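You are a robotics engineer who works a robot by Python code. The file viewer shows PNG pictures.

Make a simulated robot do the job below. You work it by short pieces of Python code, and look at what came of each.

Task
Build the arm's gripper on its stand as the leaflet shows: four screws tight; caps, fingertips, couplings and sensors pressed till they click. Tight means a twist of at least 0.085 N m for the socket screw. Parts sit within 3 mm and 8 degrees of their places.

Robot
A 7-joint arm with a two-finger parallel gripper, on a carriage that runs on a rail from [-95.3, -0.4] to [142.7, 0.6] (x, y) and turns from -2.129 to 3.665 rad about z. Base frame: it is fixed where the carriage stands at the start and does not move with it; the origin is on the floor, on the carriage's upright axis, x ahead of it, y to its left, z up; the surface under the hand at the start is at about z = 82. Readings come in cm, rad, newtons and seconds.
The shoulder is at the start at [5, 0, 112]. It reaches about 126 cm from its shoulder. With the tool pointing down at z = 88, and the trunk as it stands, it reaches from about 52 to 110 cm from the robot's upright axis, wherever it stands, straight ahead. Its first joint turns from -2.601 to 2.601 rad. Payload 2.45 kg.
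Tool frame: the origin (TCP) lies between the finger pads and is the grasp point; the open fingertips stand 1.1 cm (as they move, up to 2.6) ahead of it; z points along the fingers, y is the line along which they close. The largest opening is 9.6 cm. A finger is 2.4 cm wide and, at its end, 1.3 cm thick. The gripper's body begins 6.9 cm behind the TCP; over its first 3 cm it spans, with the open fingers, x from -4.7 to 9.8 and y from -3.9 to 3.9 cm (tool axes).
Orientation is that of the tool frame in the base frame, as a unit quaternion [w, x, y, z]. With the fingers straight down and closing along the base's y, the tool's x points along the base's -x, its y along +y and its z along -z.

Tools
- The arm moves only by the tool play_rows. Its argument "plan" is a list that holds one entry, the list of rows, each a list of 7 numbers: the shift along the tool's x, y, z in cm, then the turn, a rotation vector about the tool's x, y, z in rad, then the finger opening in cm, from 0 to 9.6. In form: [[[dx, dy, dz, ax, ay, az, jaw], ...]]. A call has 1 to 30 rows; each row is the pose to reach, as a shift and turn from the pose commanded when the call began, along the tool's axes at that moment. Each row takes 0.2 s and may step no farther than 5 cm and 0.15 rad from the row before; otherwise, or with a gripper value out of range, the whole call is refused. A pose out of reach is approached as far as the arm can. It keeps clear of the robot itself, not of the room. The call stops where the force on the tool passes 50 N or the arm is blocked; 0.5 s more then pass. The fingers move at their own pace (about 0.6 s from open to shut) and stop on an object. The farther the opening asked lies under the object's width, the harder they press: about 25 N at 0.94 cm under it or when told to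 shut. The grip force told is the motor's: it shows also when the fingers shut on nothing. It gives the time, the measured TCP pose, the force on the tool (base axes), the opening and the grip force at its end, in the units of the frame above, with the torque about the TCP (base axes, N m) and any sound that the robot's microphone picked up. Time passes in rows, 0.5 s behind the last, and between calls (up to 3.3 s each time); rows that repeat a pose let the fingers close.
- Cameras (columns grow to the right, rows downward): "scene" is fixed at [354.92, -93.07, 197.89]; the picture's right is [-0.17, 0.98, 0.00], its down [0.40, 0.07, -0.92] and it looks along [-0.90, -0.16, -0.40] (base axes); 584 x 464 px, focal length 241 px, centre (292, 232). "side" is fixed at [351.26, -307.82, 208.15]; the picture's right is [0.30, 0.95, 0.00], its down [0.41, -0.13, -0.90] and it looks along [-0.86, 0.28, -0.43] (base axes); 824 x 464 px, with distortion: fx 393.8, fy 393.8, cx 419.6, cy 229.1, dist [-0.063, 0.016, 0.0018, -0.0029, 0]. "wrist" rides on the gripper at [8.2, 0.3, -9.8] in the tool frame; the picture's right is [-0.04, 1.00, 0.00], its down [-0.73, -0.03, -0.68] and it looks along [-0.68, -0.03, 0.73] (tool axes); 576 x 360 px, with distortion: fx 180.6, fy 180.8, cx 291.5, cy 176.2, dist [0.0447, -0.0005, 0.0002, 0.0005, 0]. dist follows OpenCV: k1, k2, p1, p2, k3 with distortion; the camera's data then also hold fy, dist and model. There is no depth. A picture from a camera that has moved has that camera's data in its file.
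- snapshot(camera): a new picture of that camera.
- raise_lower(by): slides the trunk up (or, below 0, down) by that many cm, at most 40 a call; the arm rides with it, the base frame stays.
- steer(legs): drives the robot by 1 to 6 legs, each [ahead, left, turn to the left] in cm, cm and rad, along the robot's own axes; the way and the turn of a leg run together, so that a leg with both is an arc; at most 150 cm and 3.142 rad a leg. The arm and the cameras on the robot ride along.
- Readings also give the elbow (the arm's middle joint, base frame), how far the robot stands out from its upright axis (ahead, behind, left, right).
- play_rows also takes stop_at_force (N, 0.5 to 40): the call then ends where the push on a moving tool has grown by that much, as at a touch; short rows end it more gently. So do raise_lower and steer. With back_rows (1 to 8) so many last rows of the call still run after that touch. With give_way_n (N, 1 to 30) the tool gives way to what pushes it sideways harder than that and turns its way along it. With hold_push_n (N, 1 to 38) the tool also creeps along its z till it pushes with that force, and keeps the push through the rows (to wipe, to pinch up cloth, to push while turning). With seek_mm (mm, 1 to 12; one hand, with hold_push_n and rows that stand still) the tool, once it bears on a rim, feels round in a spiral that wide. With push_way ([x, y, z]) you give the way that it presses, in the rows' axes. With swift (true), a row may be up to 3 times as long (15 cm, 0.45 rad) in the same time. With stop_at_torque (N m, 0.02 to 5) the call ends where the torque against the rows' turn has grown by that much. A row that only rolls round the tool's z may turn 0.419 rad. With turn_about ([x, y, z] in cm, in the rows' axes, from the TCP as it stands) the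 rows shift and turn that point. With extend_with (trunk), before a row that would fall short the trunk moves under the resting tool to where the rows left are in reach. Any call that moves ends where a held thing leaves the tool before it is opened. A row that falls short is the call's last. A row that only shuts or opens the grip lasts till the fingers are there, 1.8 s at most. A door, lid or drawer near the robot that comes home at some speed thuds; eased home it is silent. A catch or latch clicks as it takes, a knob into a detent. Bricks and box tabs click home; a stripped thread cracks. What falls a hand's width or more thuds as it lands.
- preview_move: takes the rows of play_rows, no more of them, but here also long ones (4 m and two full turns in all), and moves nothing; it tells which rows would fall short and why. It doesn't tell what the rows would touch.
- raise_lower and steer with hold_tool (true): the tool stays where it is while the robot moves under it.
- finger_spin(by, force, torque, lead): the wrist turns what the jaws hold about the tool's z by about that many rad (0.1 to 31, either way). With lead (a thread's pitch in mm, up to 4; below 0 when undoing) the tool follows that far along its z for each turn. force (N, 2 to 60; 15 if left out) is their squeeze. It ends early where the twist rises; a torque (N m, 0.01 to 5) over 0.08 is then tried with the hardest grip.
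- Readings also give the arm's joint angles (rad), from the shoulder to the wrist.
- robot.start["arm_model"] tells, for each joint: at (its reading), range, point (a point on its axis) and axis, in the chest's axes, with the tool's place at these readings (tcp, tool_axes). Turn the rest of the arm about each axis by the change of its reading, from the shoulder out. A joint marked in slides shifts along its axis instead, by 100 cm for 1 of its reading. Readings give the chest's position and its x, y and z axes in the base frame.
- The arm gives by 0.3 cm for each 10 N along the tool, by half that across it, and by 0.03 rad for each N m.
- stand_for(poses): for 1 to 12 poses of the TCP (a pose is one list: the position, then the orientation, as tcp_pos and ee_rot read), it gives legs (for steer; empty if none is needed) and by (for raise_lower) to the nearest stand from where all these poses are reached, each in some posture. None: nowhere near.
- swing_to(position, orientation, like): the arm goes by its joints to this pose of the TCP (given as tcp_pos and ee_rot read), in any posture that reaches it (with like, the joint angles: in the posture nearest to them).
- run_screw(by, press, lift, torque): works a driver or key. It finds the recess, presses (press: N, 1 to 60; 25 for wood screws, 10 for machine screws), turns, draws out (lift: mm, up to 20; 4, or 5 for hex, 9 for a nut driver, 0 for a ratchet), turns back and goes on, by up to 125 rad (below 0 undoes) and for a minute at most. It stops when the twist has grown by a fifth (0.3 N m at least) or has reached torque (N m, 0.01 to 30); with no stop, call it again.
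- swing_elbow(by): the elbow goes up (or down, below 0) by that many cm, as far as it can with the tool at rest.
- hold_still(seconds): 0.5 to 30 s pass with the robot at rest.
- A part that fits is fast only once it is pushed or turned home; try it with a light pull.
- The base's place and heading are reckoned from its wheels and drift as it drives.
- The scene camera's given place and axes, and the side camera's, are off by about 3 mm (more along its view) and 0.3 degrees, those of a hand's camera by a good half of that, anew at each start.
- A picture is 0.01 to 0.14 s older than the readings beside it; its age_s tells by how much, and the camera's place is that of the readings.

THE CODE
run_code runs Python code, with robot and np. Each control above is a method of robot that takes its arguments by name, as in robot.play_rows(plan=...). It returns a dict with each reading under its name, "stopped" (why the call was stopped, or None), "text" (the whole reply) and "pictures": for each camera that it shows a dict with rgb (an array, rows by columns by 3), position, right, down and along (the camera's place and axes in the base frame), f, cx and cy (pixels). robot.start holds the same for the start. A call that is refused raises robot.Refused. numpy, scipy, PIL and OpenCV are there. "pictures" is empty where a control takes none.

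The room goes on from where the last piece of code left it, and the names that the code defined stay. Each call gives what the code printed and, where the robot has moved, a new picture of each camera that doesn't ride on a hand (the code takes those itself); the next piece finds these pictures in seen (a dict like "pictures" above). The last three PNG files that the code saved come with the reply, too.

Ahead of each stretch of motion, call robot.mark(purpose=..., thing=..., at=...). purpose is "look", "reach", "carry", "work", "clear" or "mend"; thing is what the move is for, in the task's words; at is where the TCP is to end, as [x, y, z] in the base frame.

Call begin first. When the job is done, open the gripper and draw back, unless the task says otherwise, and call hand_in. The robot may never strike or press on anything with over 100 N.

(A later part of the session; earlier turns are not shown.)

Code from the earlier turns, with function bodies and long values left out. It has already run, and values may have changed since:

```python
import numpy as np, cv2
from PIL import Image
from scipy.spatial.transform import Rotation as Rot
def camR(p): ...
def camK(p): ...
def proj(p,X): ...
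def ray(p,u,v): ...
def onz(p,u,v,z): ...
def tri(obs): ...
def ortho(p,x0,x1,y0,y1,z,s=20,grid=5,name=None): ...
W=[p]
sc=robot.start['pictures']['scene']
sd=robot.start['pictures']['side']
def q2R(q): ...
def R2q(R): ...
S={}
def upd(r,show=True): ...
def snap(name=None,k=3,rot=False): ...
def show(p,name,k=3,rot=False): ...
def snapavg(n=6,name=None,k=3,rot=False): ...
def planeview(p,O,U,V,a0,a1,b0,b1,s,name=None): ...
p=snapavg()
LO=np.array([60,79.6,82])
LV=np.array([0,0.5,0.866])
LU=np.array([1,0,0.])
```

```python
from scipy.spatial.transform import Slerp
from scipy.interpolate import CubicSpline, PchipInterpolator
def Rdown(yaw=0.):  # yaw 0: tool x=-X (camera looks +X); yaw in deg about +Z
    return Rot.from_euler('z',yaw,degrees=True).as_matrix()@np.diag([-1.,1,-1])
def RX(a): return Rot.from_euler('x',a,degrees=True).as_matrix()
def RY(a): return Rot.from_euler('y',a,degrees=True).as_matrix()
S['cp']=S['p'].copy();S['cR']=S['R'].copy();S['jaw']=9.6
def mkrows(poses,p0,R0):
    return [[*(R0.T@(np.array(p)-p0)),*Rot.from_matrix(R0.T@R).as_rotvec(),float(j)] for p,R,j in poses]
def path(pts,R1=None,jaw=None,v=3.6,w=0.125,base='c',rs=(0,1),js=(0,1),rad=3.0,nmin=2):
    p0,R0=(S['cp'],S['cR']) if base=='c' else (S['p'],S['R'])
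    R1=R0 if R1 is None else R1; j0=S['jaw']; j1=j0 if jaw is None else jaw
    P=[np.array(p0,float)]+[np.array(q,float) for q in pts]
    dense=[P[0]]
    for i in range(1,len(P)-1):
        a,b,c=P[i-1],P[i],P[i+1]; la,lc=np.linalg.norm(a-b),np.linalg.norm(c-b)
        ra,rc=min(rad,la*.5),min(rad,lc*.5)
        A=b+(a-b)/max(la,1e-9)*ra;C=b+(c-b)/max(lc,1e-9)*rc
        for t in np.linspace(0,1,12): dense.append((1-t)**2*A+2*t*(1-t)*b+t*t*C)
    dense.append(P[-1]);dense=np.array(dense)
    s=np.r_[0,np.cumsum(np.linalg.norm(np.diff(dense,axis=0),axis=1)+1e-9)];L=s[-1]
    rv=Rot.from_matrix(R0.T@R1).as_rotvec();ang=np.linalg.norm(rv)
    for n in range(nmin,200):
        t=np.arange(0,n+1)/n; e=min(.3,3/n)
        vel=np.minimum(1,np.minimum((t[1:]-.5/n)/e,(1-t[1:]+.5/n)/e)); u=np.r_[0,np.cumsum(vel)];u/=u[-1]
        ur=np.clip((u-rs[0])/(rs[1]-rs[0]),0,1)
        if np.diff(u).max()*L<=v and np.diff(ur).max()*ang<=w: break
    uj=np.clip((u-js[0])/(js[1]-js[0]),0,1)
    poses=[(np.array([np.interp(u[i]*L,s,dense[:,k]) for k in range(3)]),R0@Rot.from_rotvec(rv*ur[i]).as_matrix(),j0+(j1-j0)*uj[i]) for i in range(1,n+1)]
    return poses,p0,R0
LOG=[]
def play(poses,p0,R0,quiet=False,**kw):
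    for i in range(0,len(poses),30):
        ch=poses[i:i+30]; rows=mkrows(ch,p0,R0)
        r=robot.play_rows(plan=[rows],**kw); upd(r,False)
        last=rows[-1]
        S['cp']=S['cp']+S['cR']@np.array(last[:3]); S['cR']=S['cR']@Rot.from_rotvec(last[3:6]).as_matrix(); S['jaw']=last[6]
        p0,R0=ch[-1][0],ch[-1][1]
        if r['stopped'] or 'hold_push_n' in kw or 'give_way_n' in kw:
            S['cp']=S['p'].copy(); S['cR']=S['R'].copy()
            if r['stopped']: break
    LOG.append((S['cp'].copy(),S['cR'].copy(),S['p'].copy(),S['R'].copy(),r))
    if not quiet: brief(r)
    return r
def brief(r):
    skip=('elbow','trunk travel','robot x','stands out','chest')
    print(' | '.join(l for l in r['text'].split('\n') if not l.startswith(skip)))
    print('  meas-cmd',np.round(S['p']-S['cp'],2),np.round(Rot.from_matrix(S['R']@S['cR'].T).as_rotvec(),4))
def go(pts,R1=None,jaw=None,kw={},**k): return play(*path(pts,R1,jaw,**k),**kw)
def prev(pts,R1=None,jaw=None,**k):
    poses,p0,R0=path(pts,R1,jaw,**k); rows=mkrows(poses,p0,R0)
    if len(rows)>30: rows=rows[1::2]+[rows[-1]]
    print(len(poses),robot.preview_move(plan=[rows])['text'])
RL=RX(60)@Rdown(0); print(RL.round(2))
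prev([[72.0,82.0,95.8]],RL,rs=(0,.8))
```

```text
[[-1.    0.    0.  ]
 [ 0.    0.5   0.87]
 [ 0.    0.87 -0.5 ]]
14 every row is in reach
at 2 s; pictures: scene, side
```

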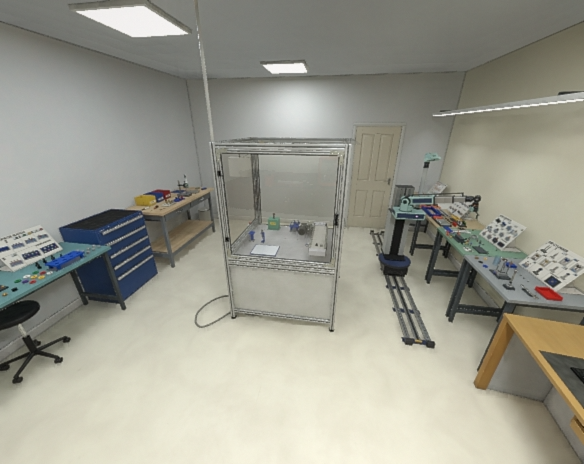

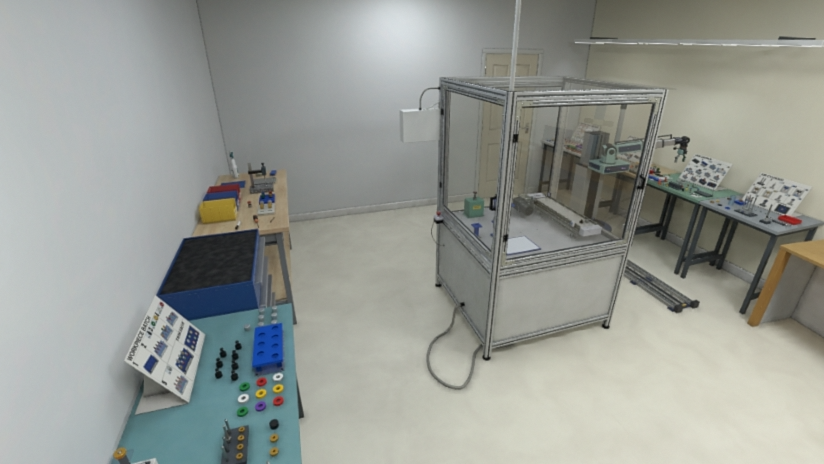

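```python
robot.mark(purpose="look",thing="leaflet",at=[70.3,82.0,95.5])
go([[70.3,82.0,95.5]],RL,rs=(0,.85))
p=snapavg(6)
planeview(p,LO,LU,LV,0,22,0,27,60,'l1.png');
planeview(p,LO,LU,LV,1,11.5,9,19,120,'l2.png');
```

```text
time_s: 5.2 | tcp_pos: [70.19, 82.07, 95.38] | ee_rot: [-0.001, 0.002, 0.866, 0.5] | force: [-0.2, -0.8, 0.1] | wrist_torque: [-0.01, -0.02, -0.01] | gripper_width: 9.62 | grip_force: 0.1 | joint angles: [-1.052, 1.491, 0.169, 0.096, 0.77, -0.651, 0.648] | joints allow a turn about the tool's z of: [2.269, -3.665]
  meas-cmd [-0.11  0.07 -0.12] [ 0.      0.0037 -0.0025]
W 3 sd 1.33
at 5 s; pictures: scene, side, l1.png, l2.png
```

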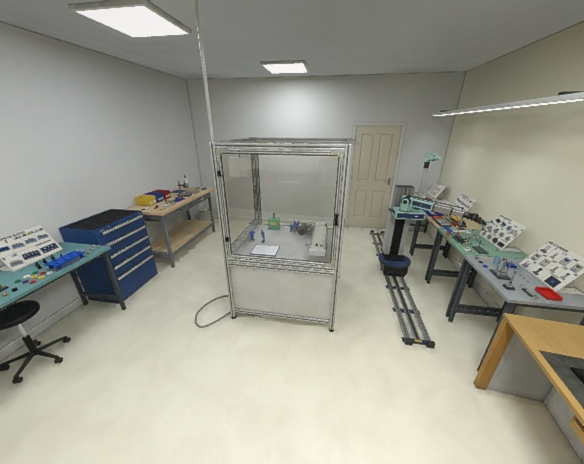

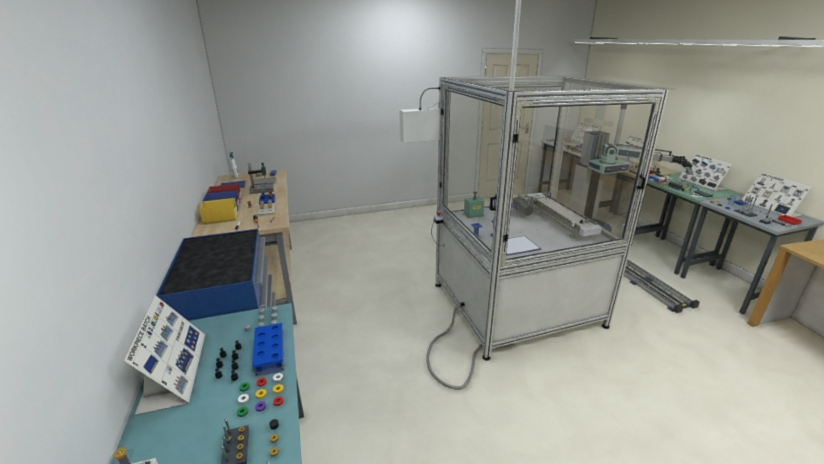

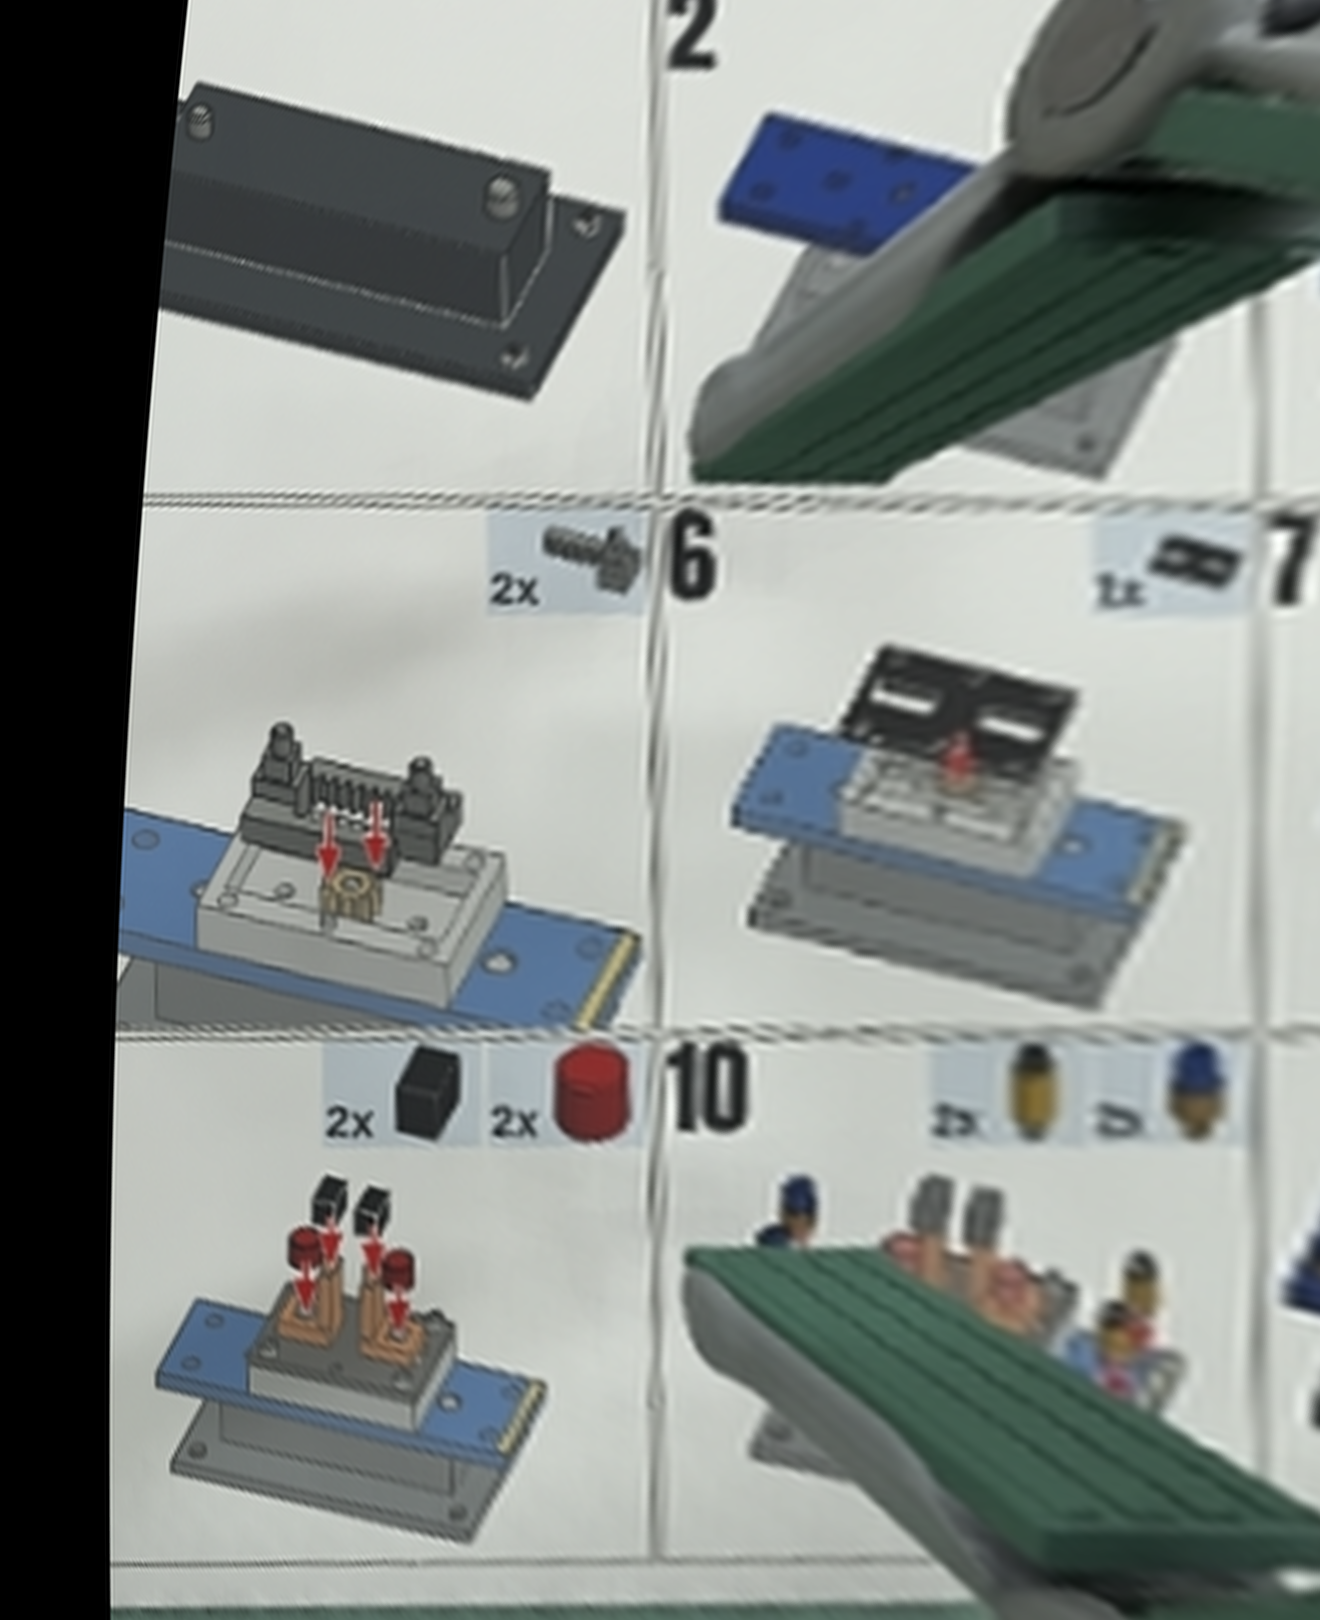

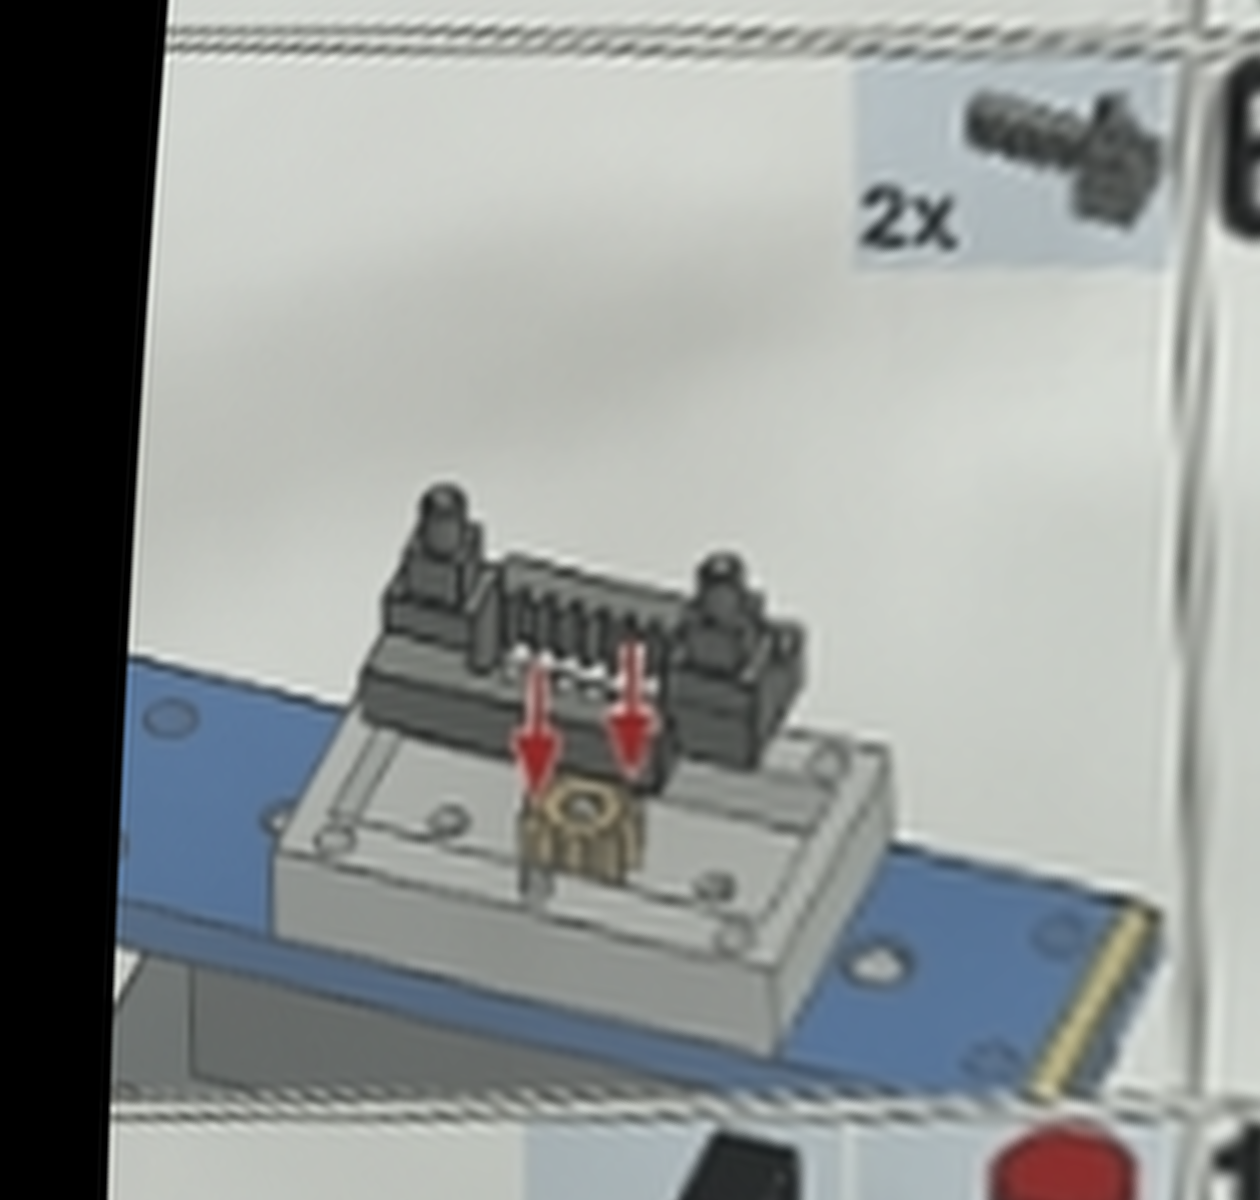

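```python
robot.mark(purpose="look",thing="leaflet",at=[98.6,81.2,94.0])
go([[98.6,81.2,94.0]],RL)
p=snapavg(6,'w.png')
planeview(p,LO,LU,LV,29,43,0,27,60,'l1.png');
planeview(p,LO,LU,LV,30.5,42,0,10,120,'l2.png');
```

```text
time_s: 7.9 | tcp_pos: [98.67, 81.29, 94.12] | ee_rot: [-0.001, 0.002, 0.866, 0.5] | force: [0.0, 0.2, -0.8] | wrist_torque: [-0.02, 0.02, 0.02] | gripper_width: 9.62 | grip_force: 0.0 | joint angles: [-0.766, 1.492, 0.25, 0.183, 0.942, -0.871, 0.379] | joints allow a turn about the tool's z of: [2.618, -3.316]
  meas-cmd [0.07 0.09 0.12] [ 0.      0.0037 -0.0025]
W 4 sd 1.79
at 8 s; pictures: scene, side, w.png, l1.png, l2.png
```

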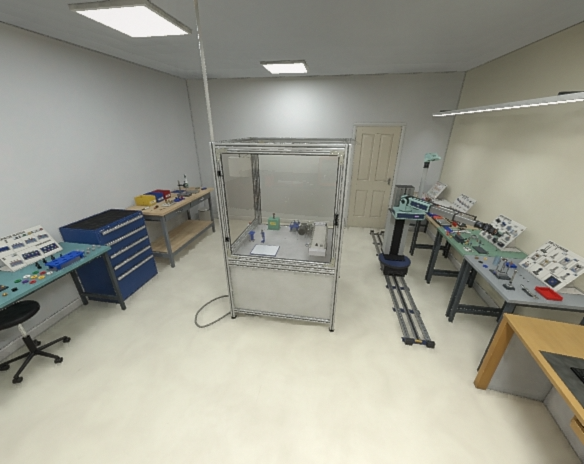

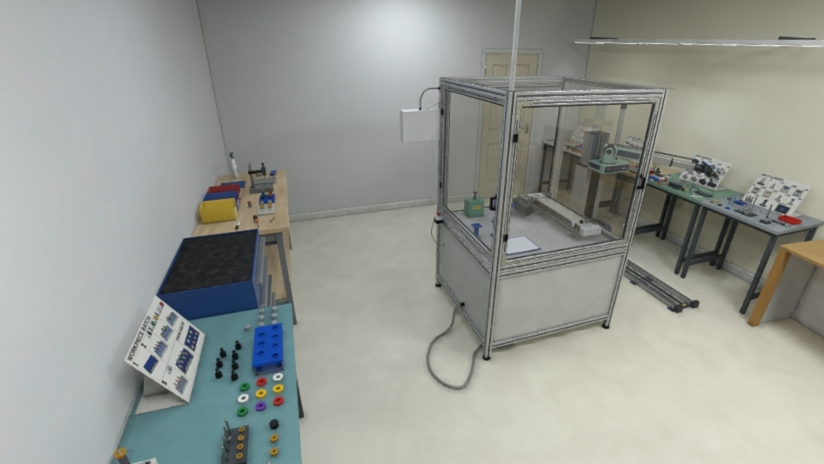

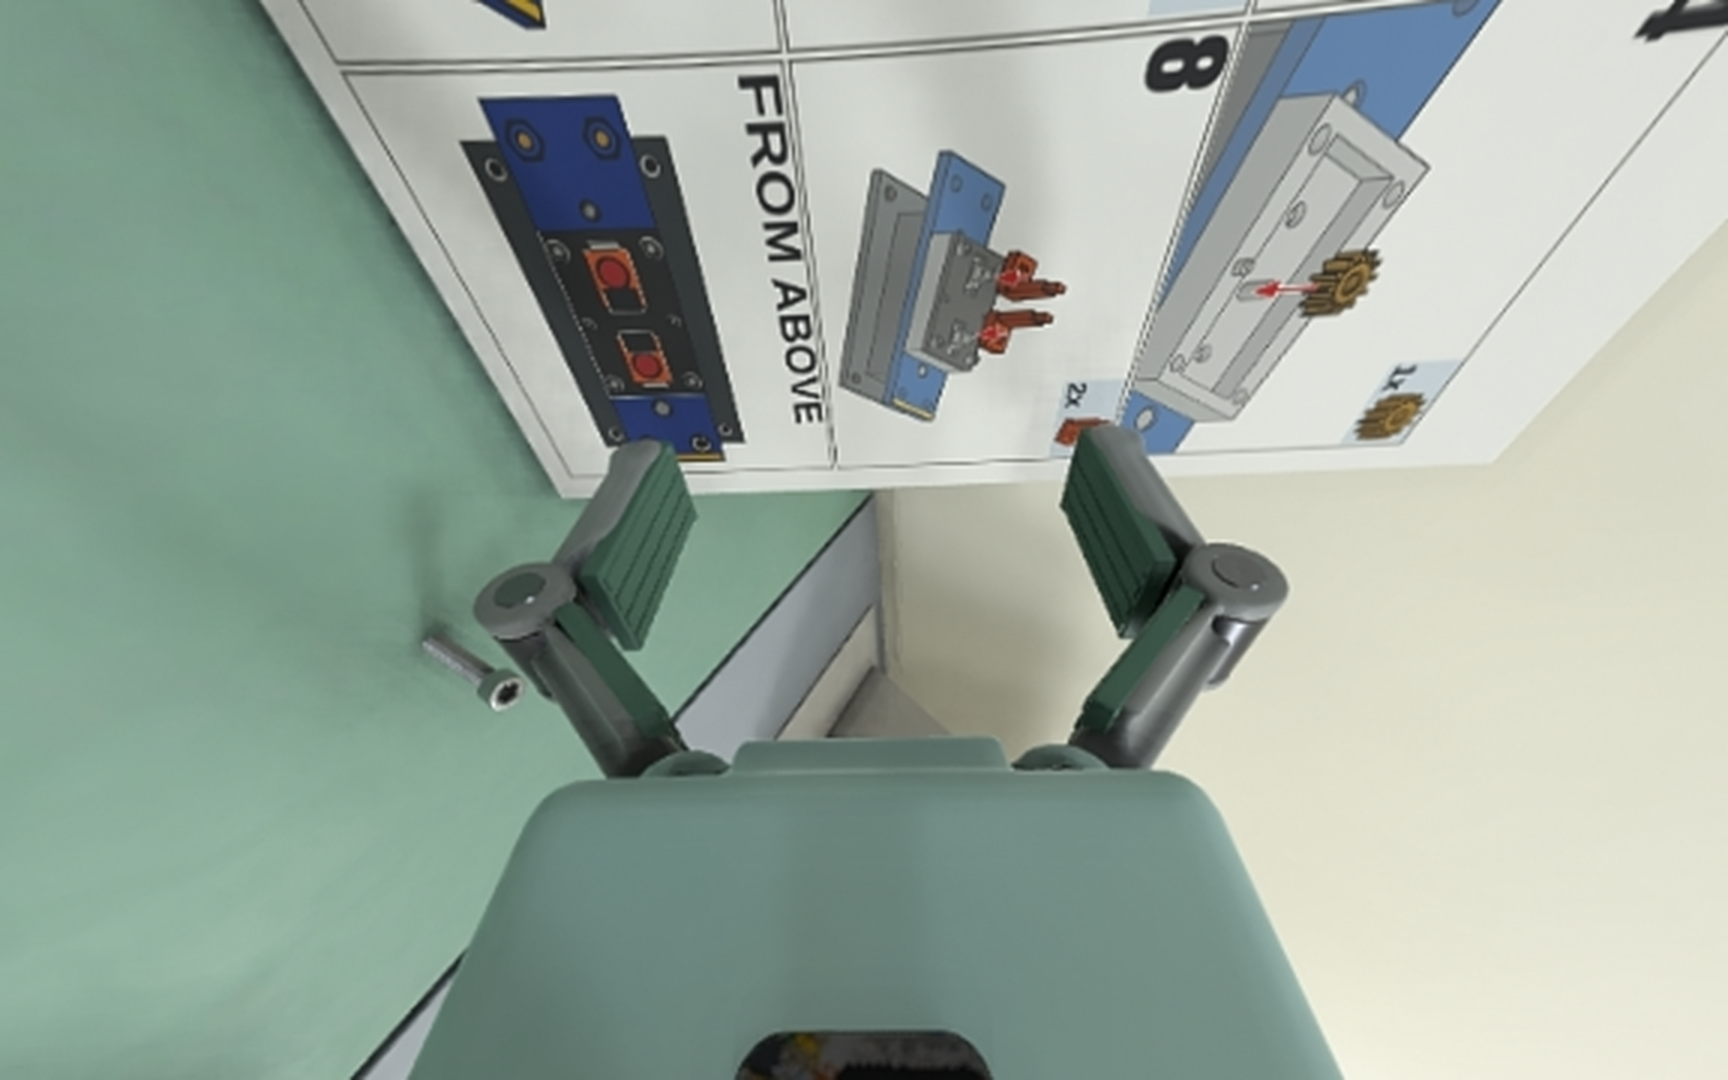

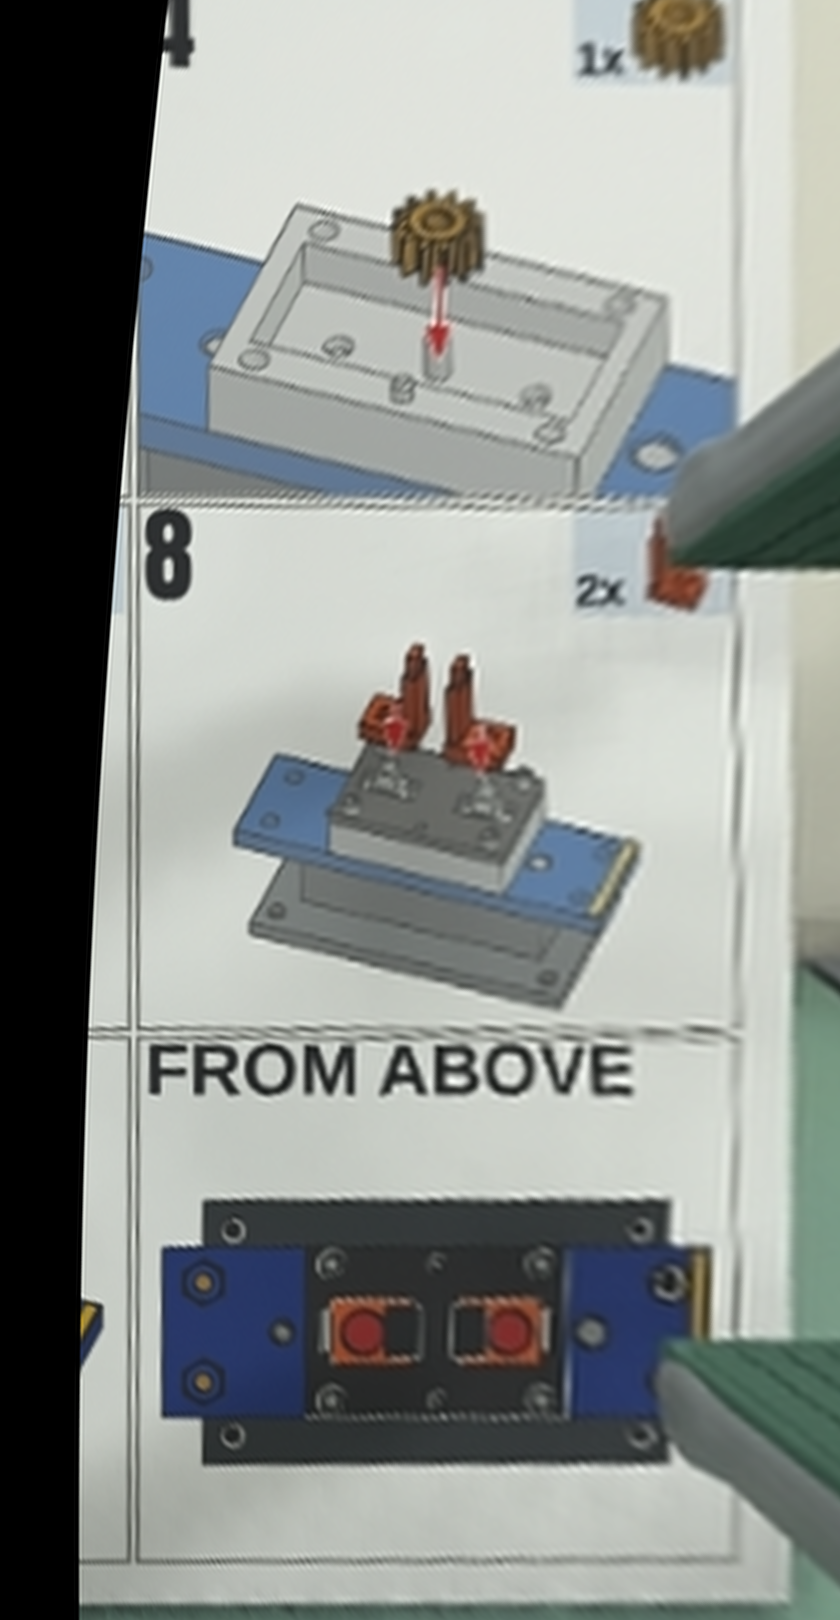

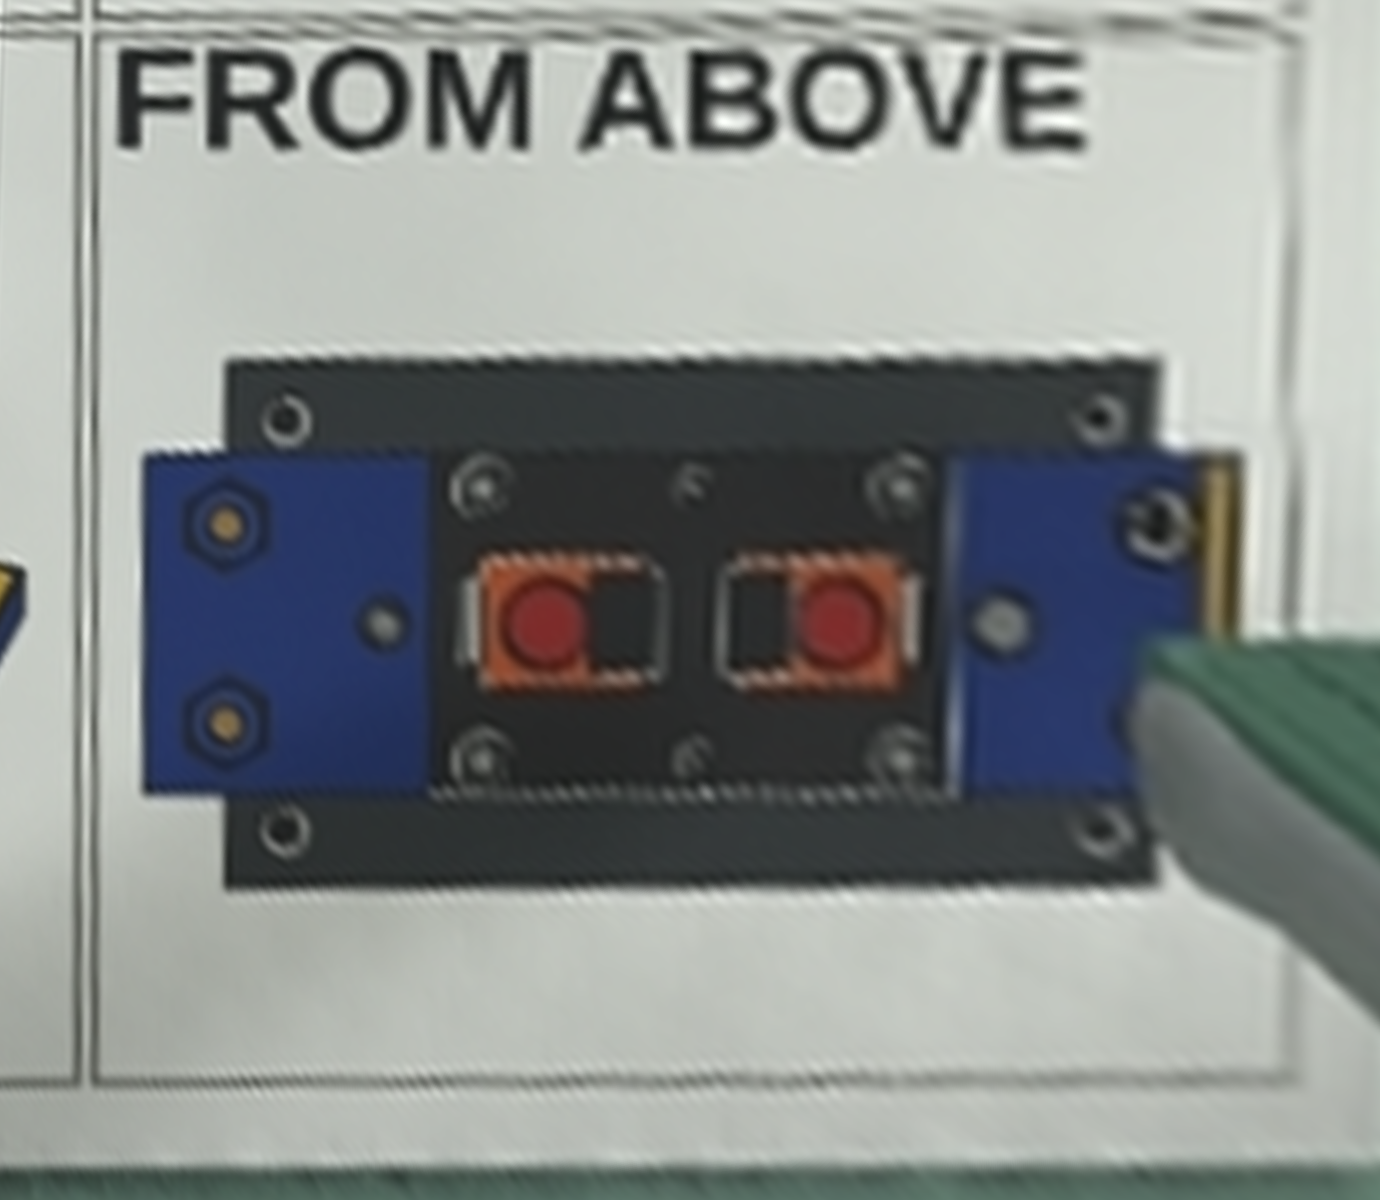

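```python
robot.mark(purpose="reach",thing="blue base plate",at=[57.3,47.0,85])
go([[92,68,98],[80.5,53,96]],Rdown(0),jaw=8.2,rs=(0.05,.9),rad=8)
p=snapavg(6,'w.png')
```

```text
time_s: 10.9 | tcp_pos: [80.41, 53.08, 96.06] | ee_rot: [0.002, -0.001, 1.0, 0.0] | force: [0.3, -0.2, 0.1] | wrist_torque: [-0.02, -0.02, -0.04] | gripper_width: 8.28 | grip_force: 0.1 | joint angles: [-0.855, 1.653, 0.15, 0.089, -0.003, -1.651, 0.86] | joints allow a turn about the tool's z of: [2.094, -3.84]
  meas-cmd [-0.09  0.08  0.06] [-0.    -0.004  0.002]
W 5 sd 2.2
at 11 s; pictures: scene, side, w.png
```

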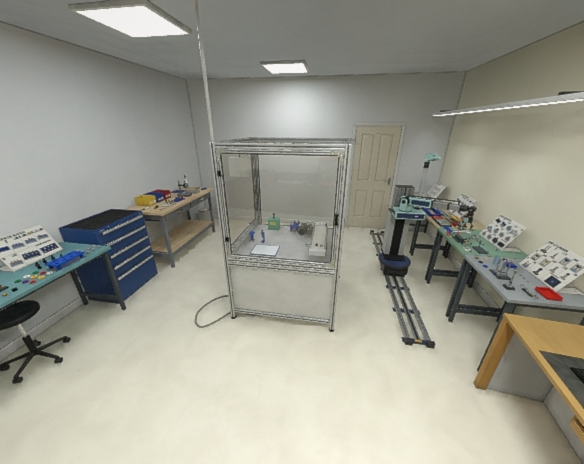

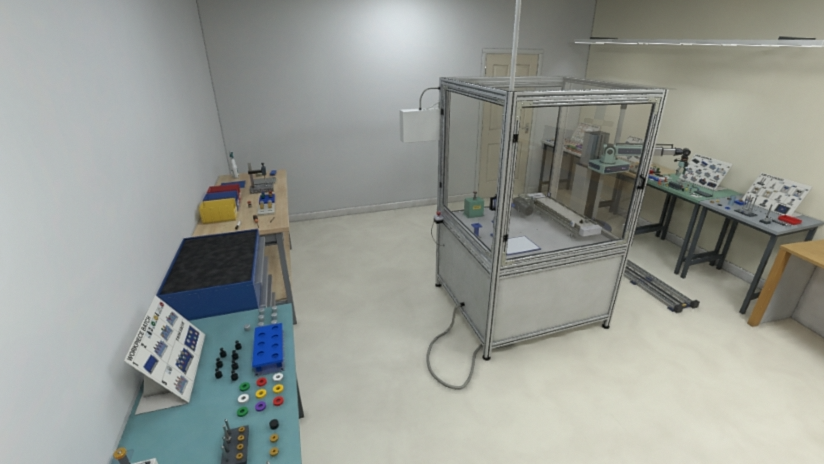

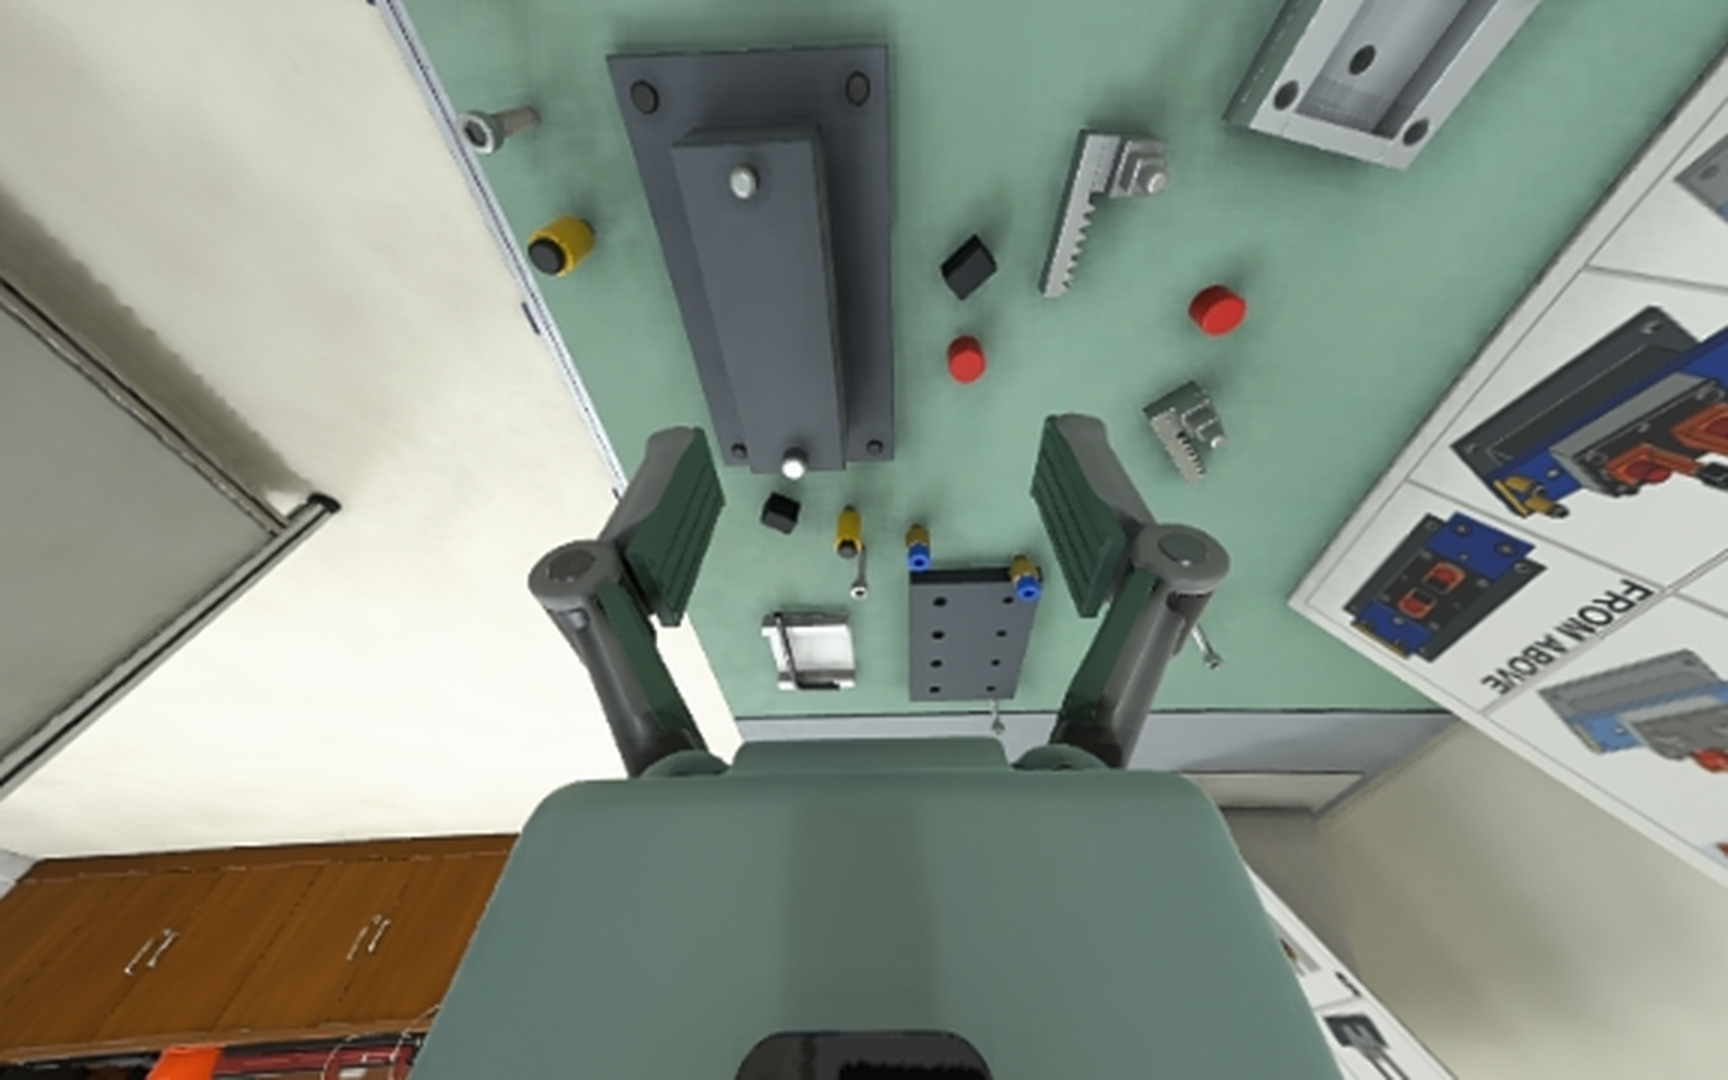

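```python
go([[64,48.5,95],[56.8,47.0,91]],rad=6)
p=snapavg(6,'w.png')
```

```text
time_s: 13.5 | tcp_pos: [56.89, 46.94, 90.93] | ee_rot: [0.002, -0.001, 1.0, 0.0] | force: [-0.1, -0.9, 0.2] | wrist_torque: [-0.01, 0.01, -0.01] | gripper_width: 8.28 | grip_force: 0.1 | joint angles: [-1.126, 1.581, 0.054, 0.002, -0.003, -1.58, 1.133] | joints allow a turn about the tool's z of: [1.745, -4.014]
  meas-cmd [ 0.09 -0.06 -0.07] [-0.    -0.004  0.002]
W 6 sd 1.15
at 14 s; pictures: scene, side, w.png
```

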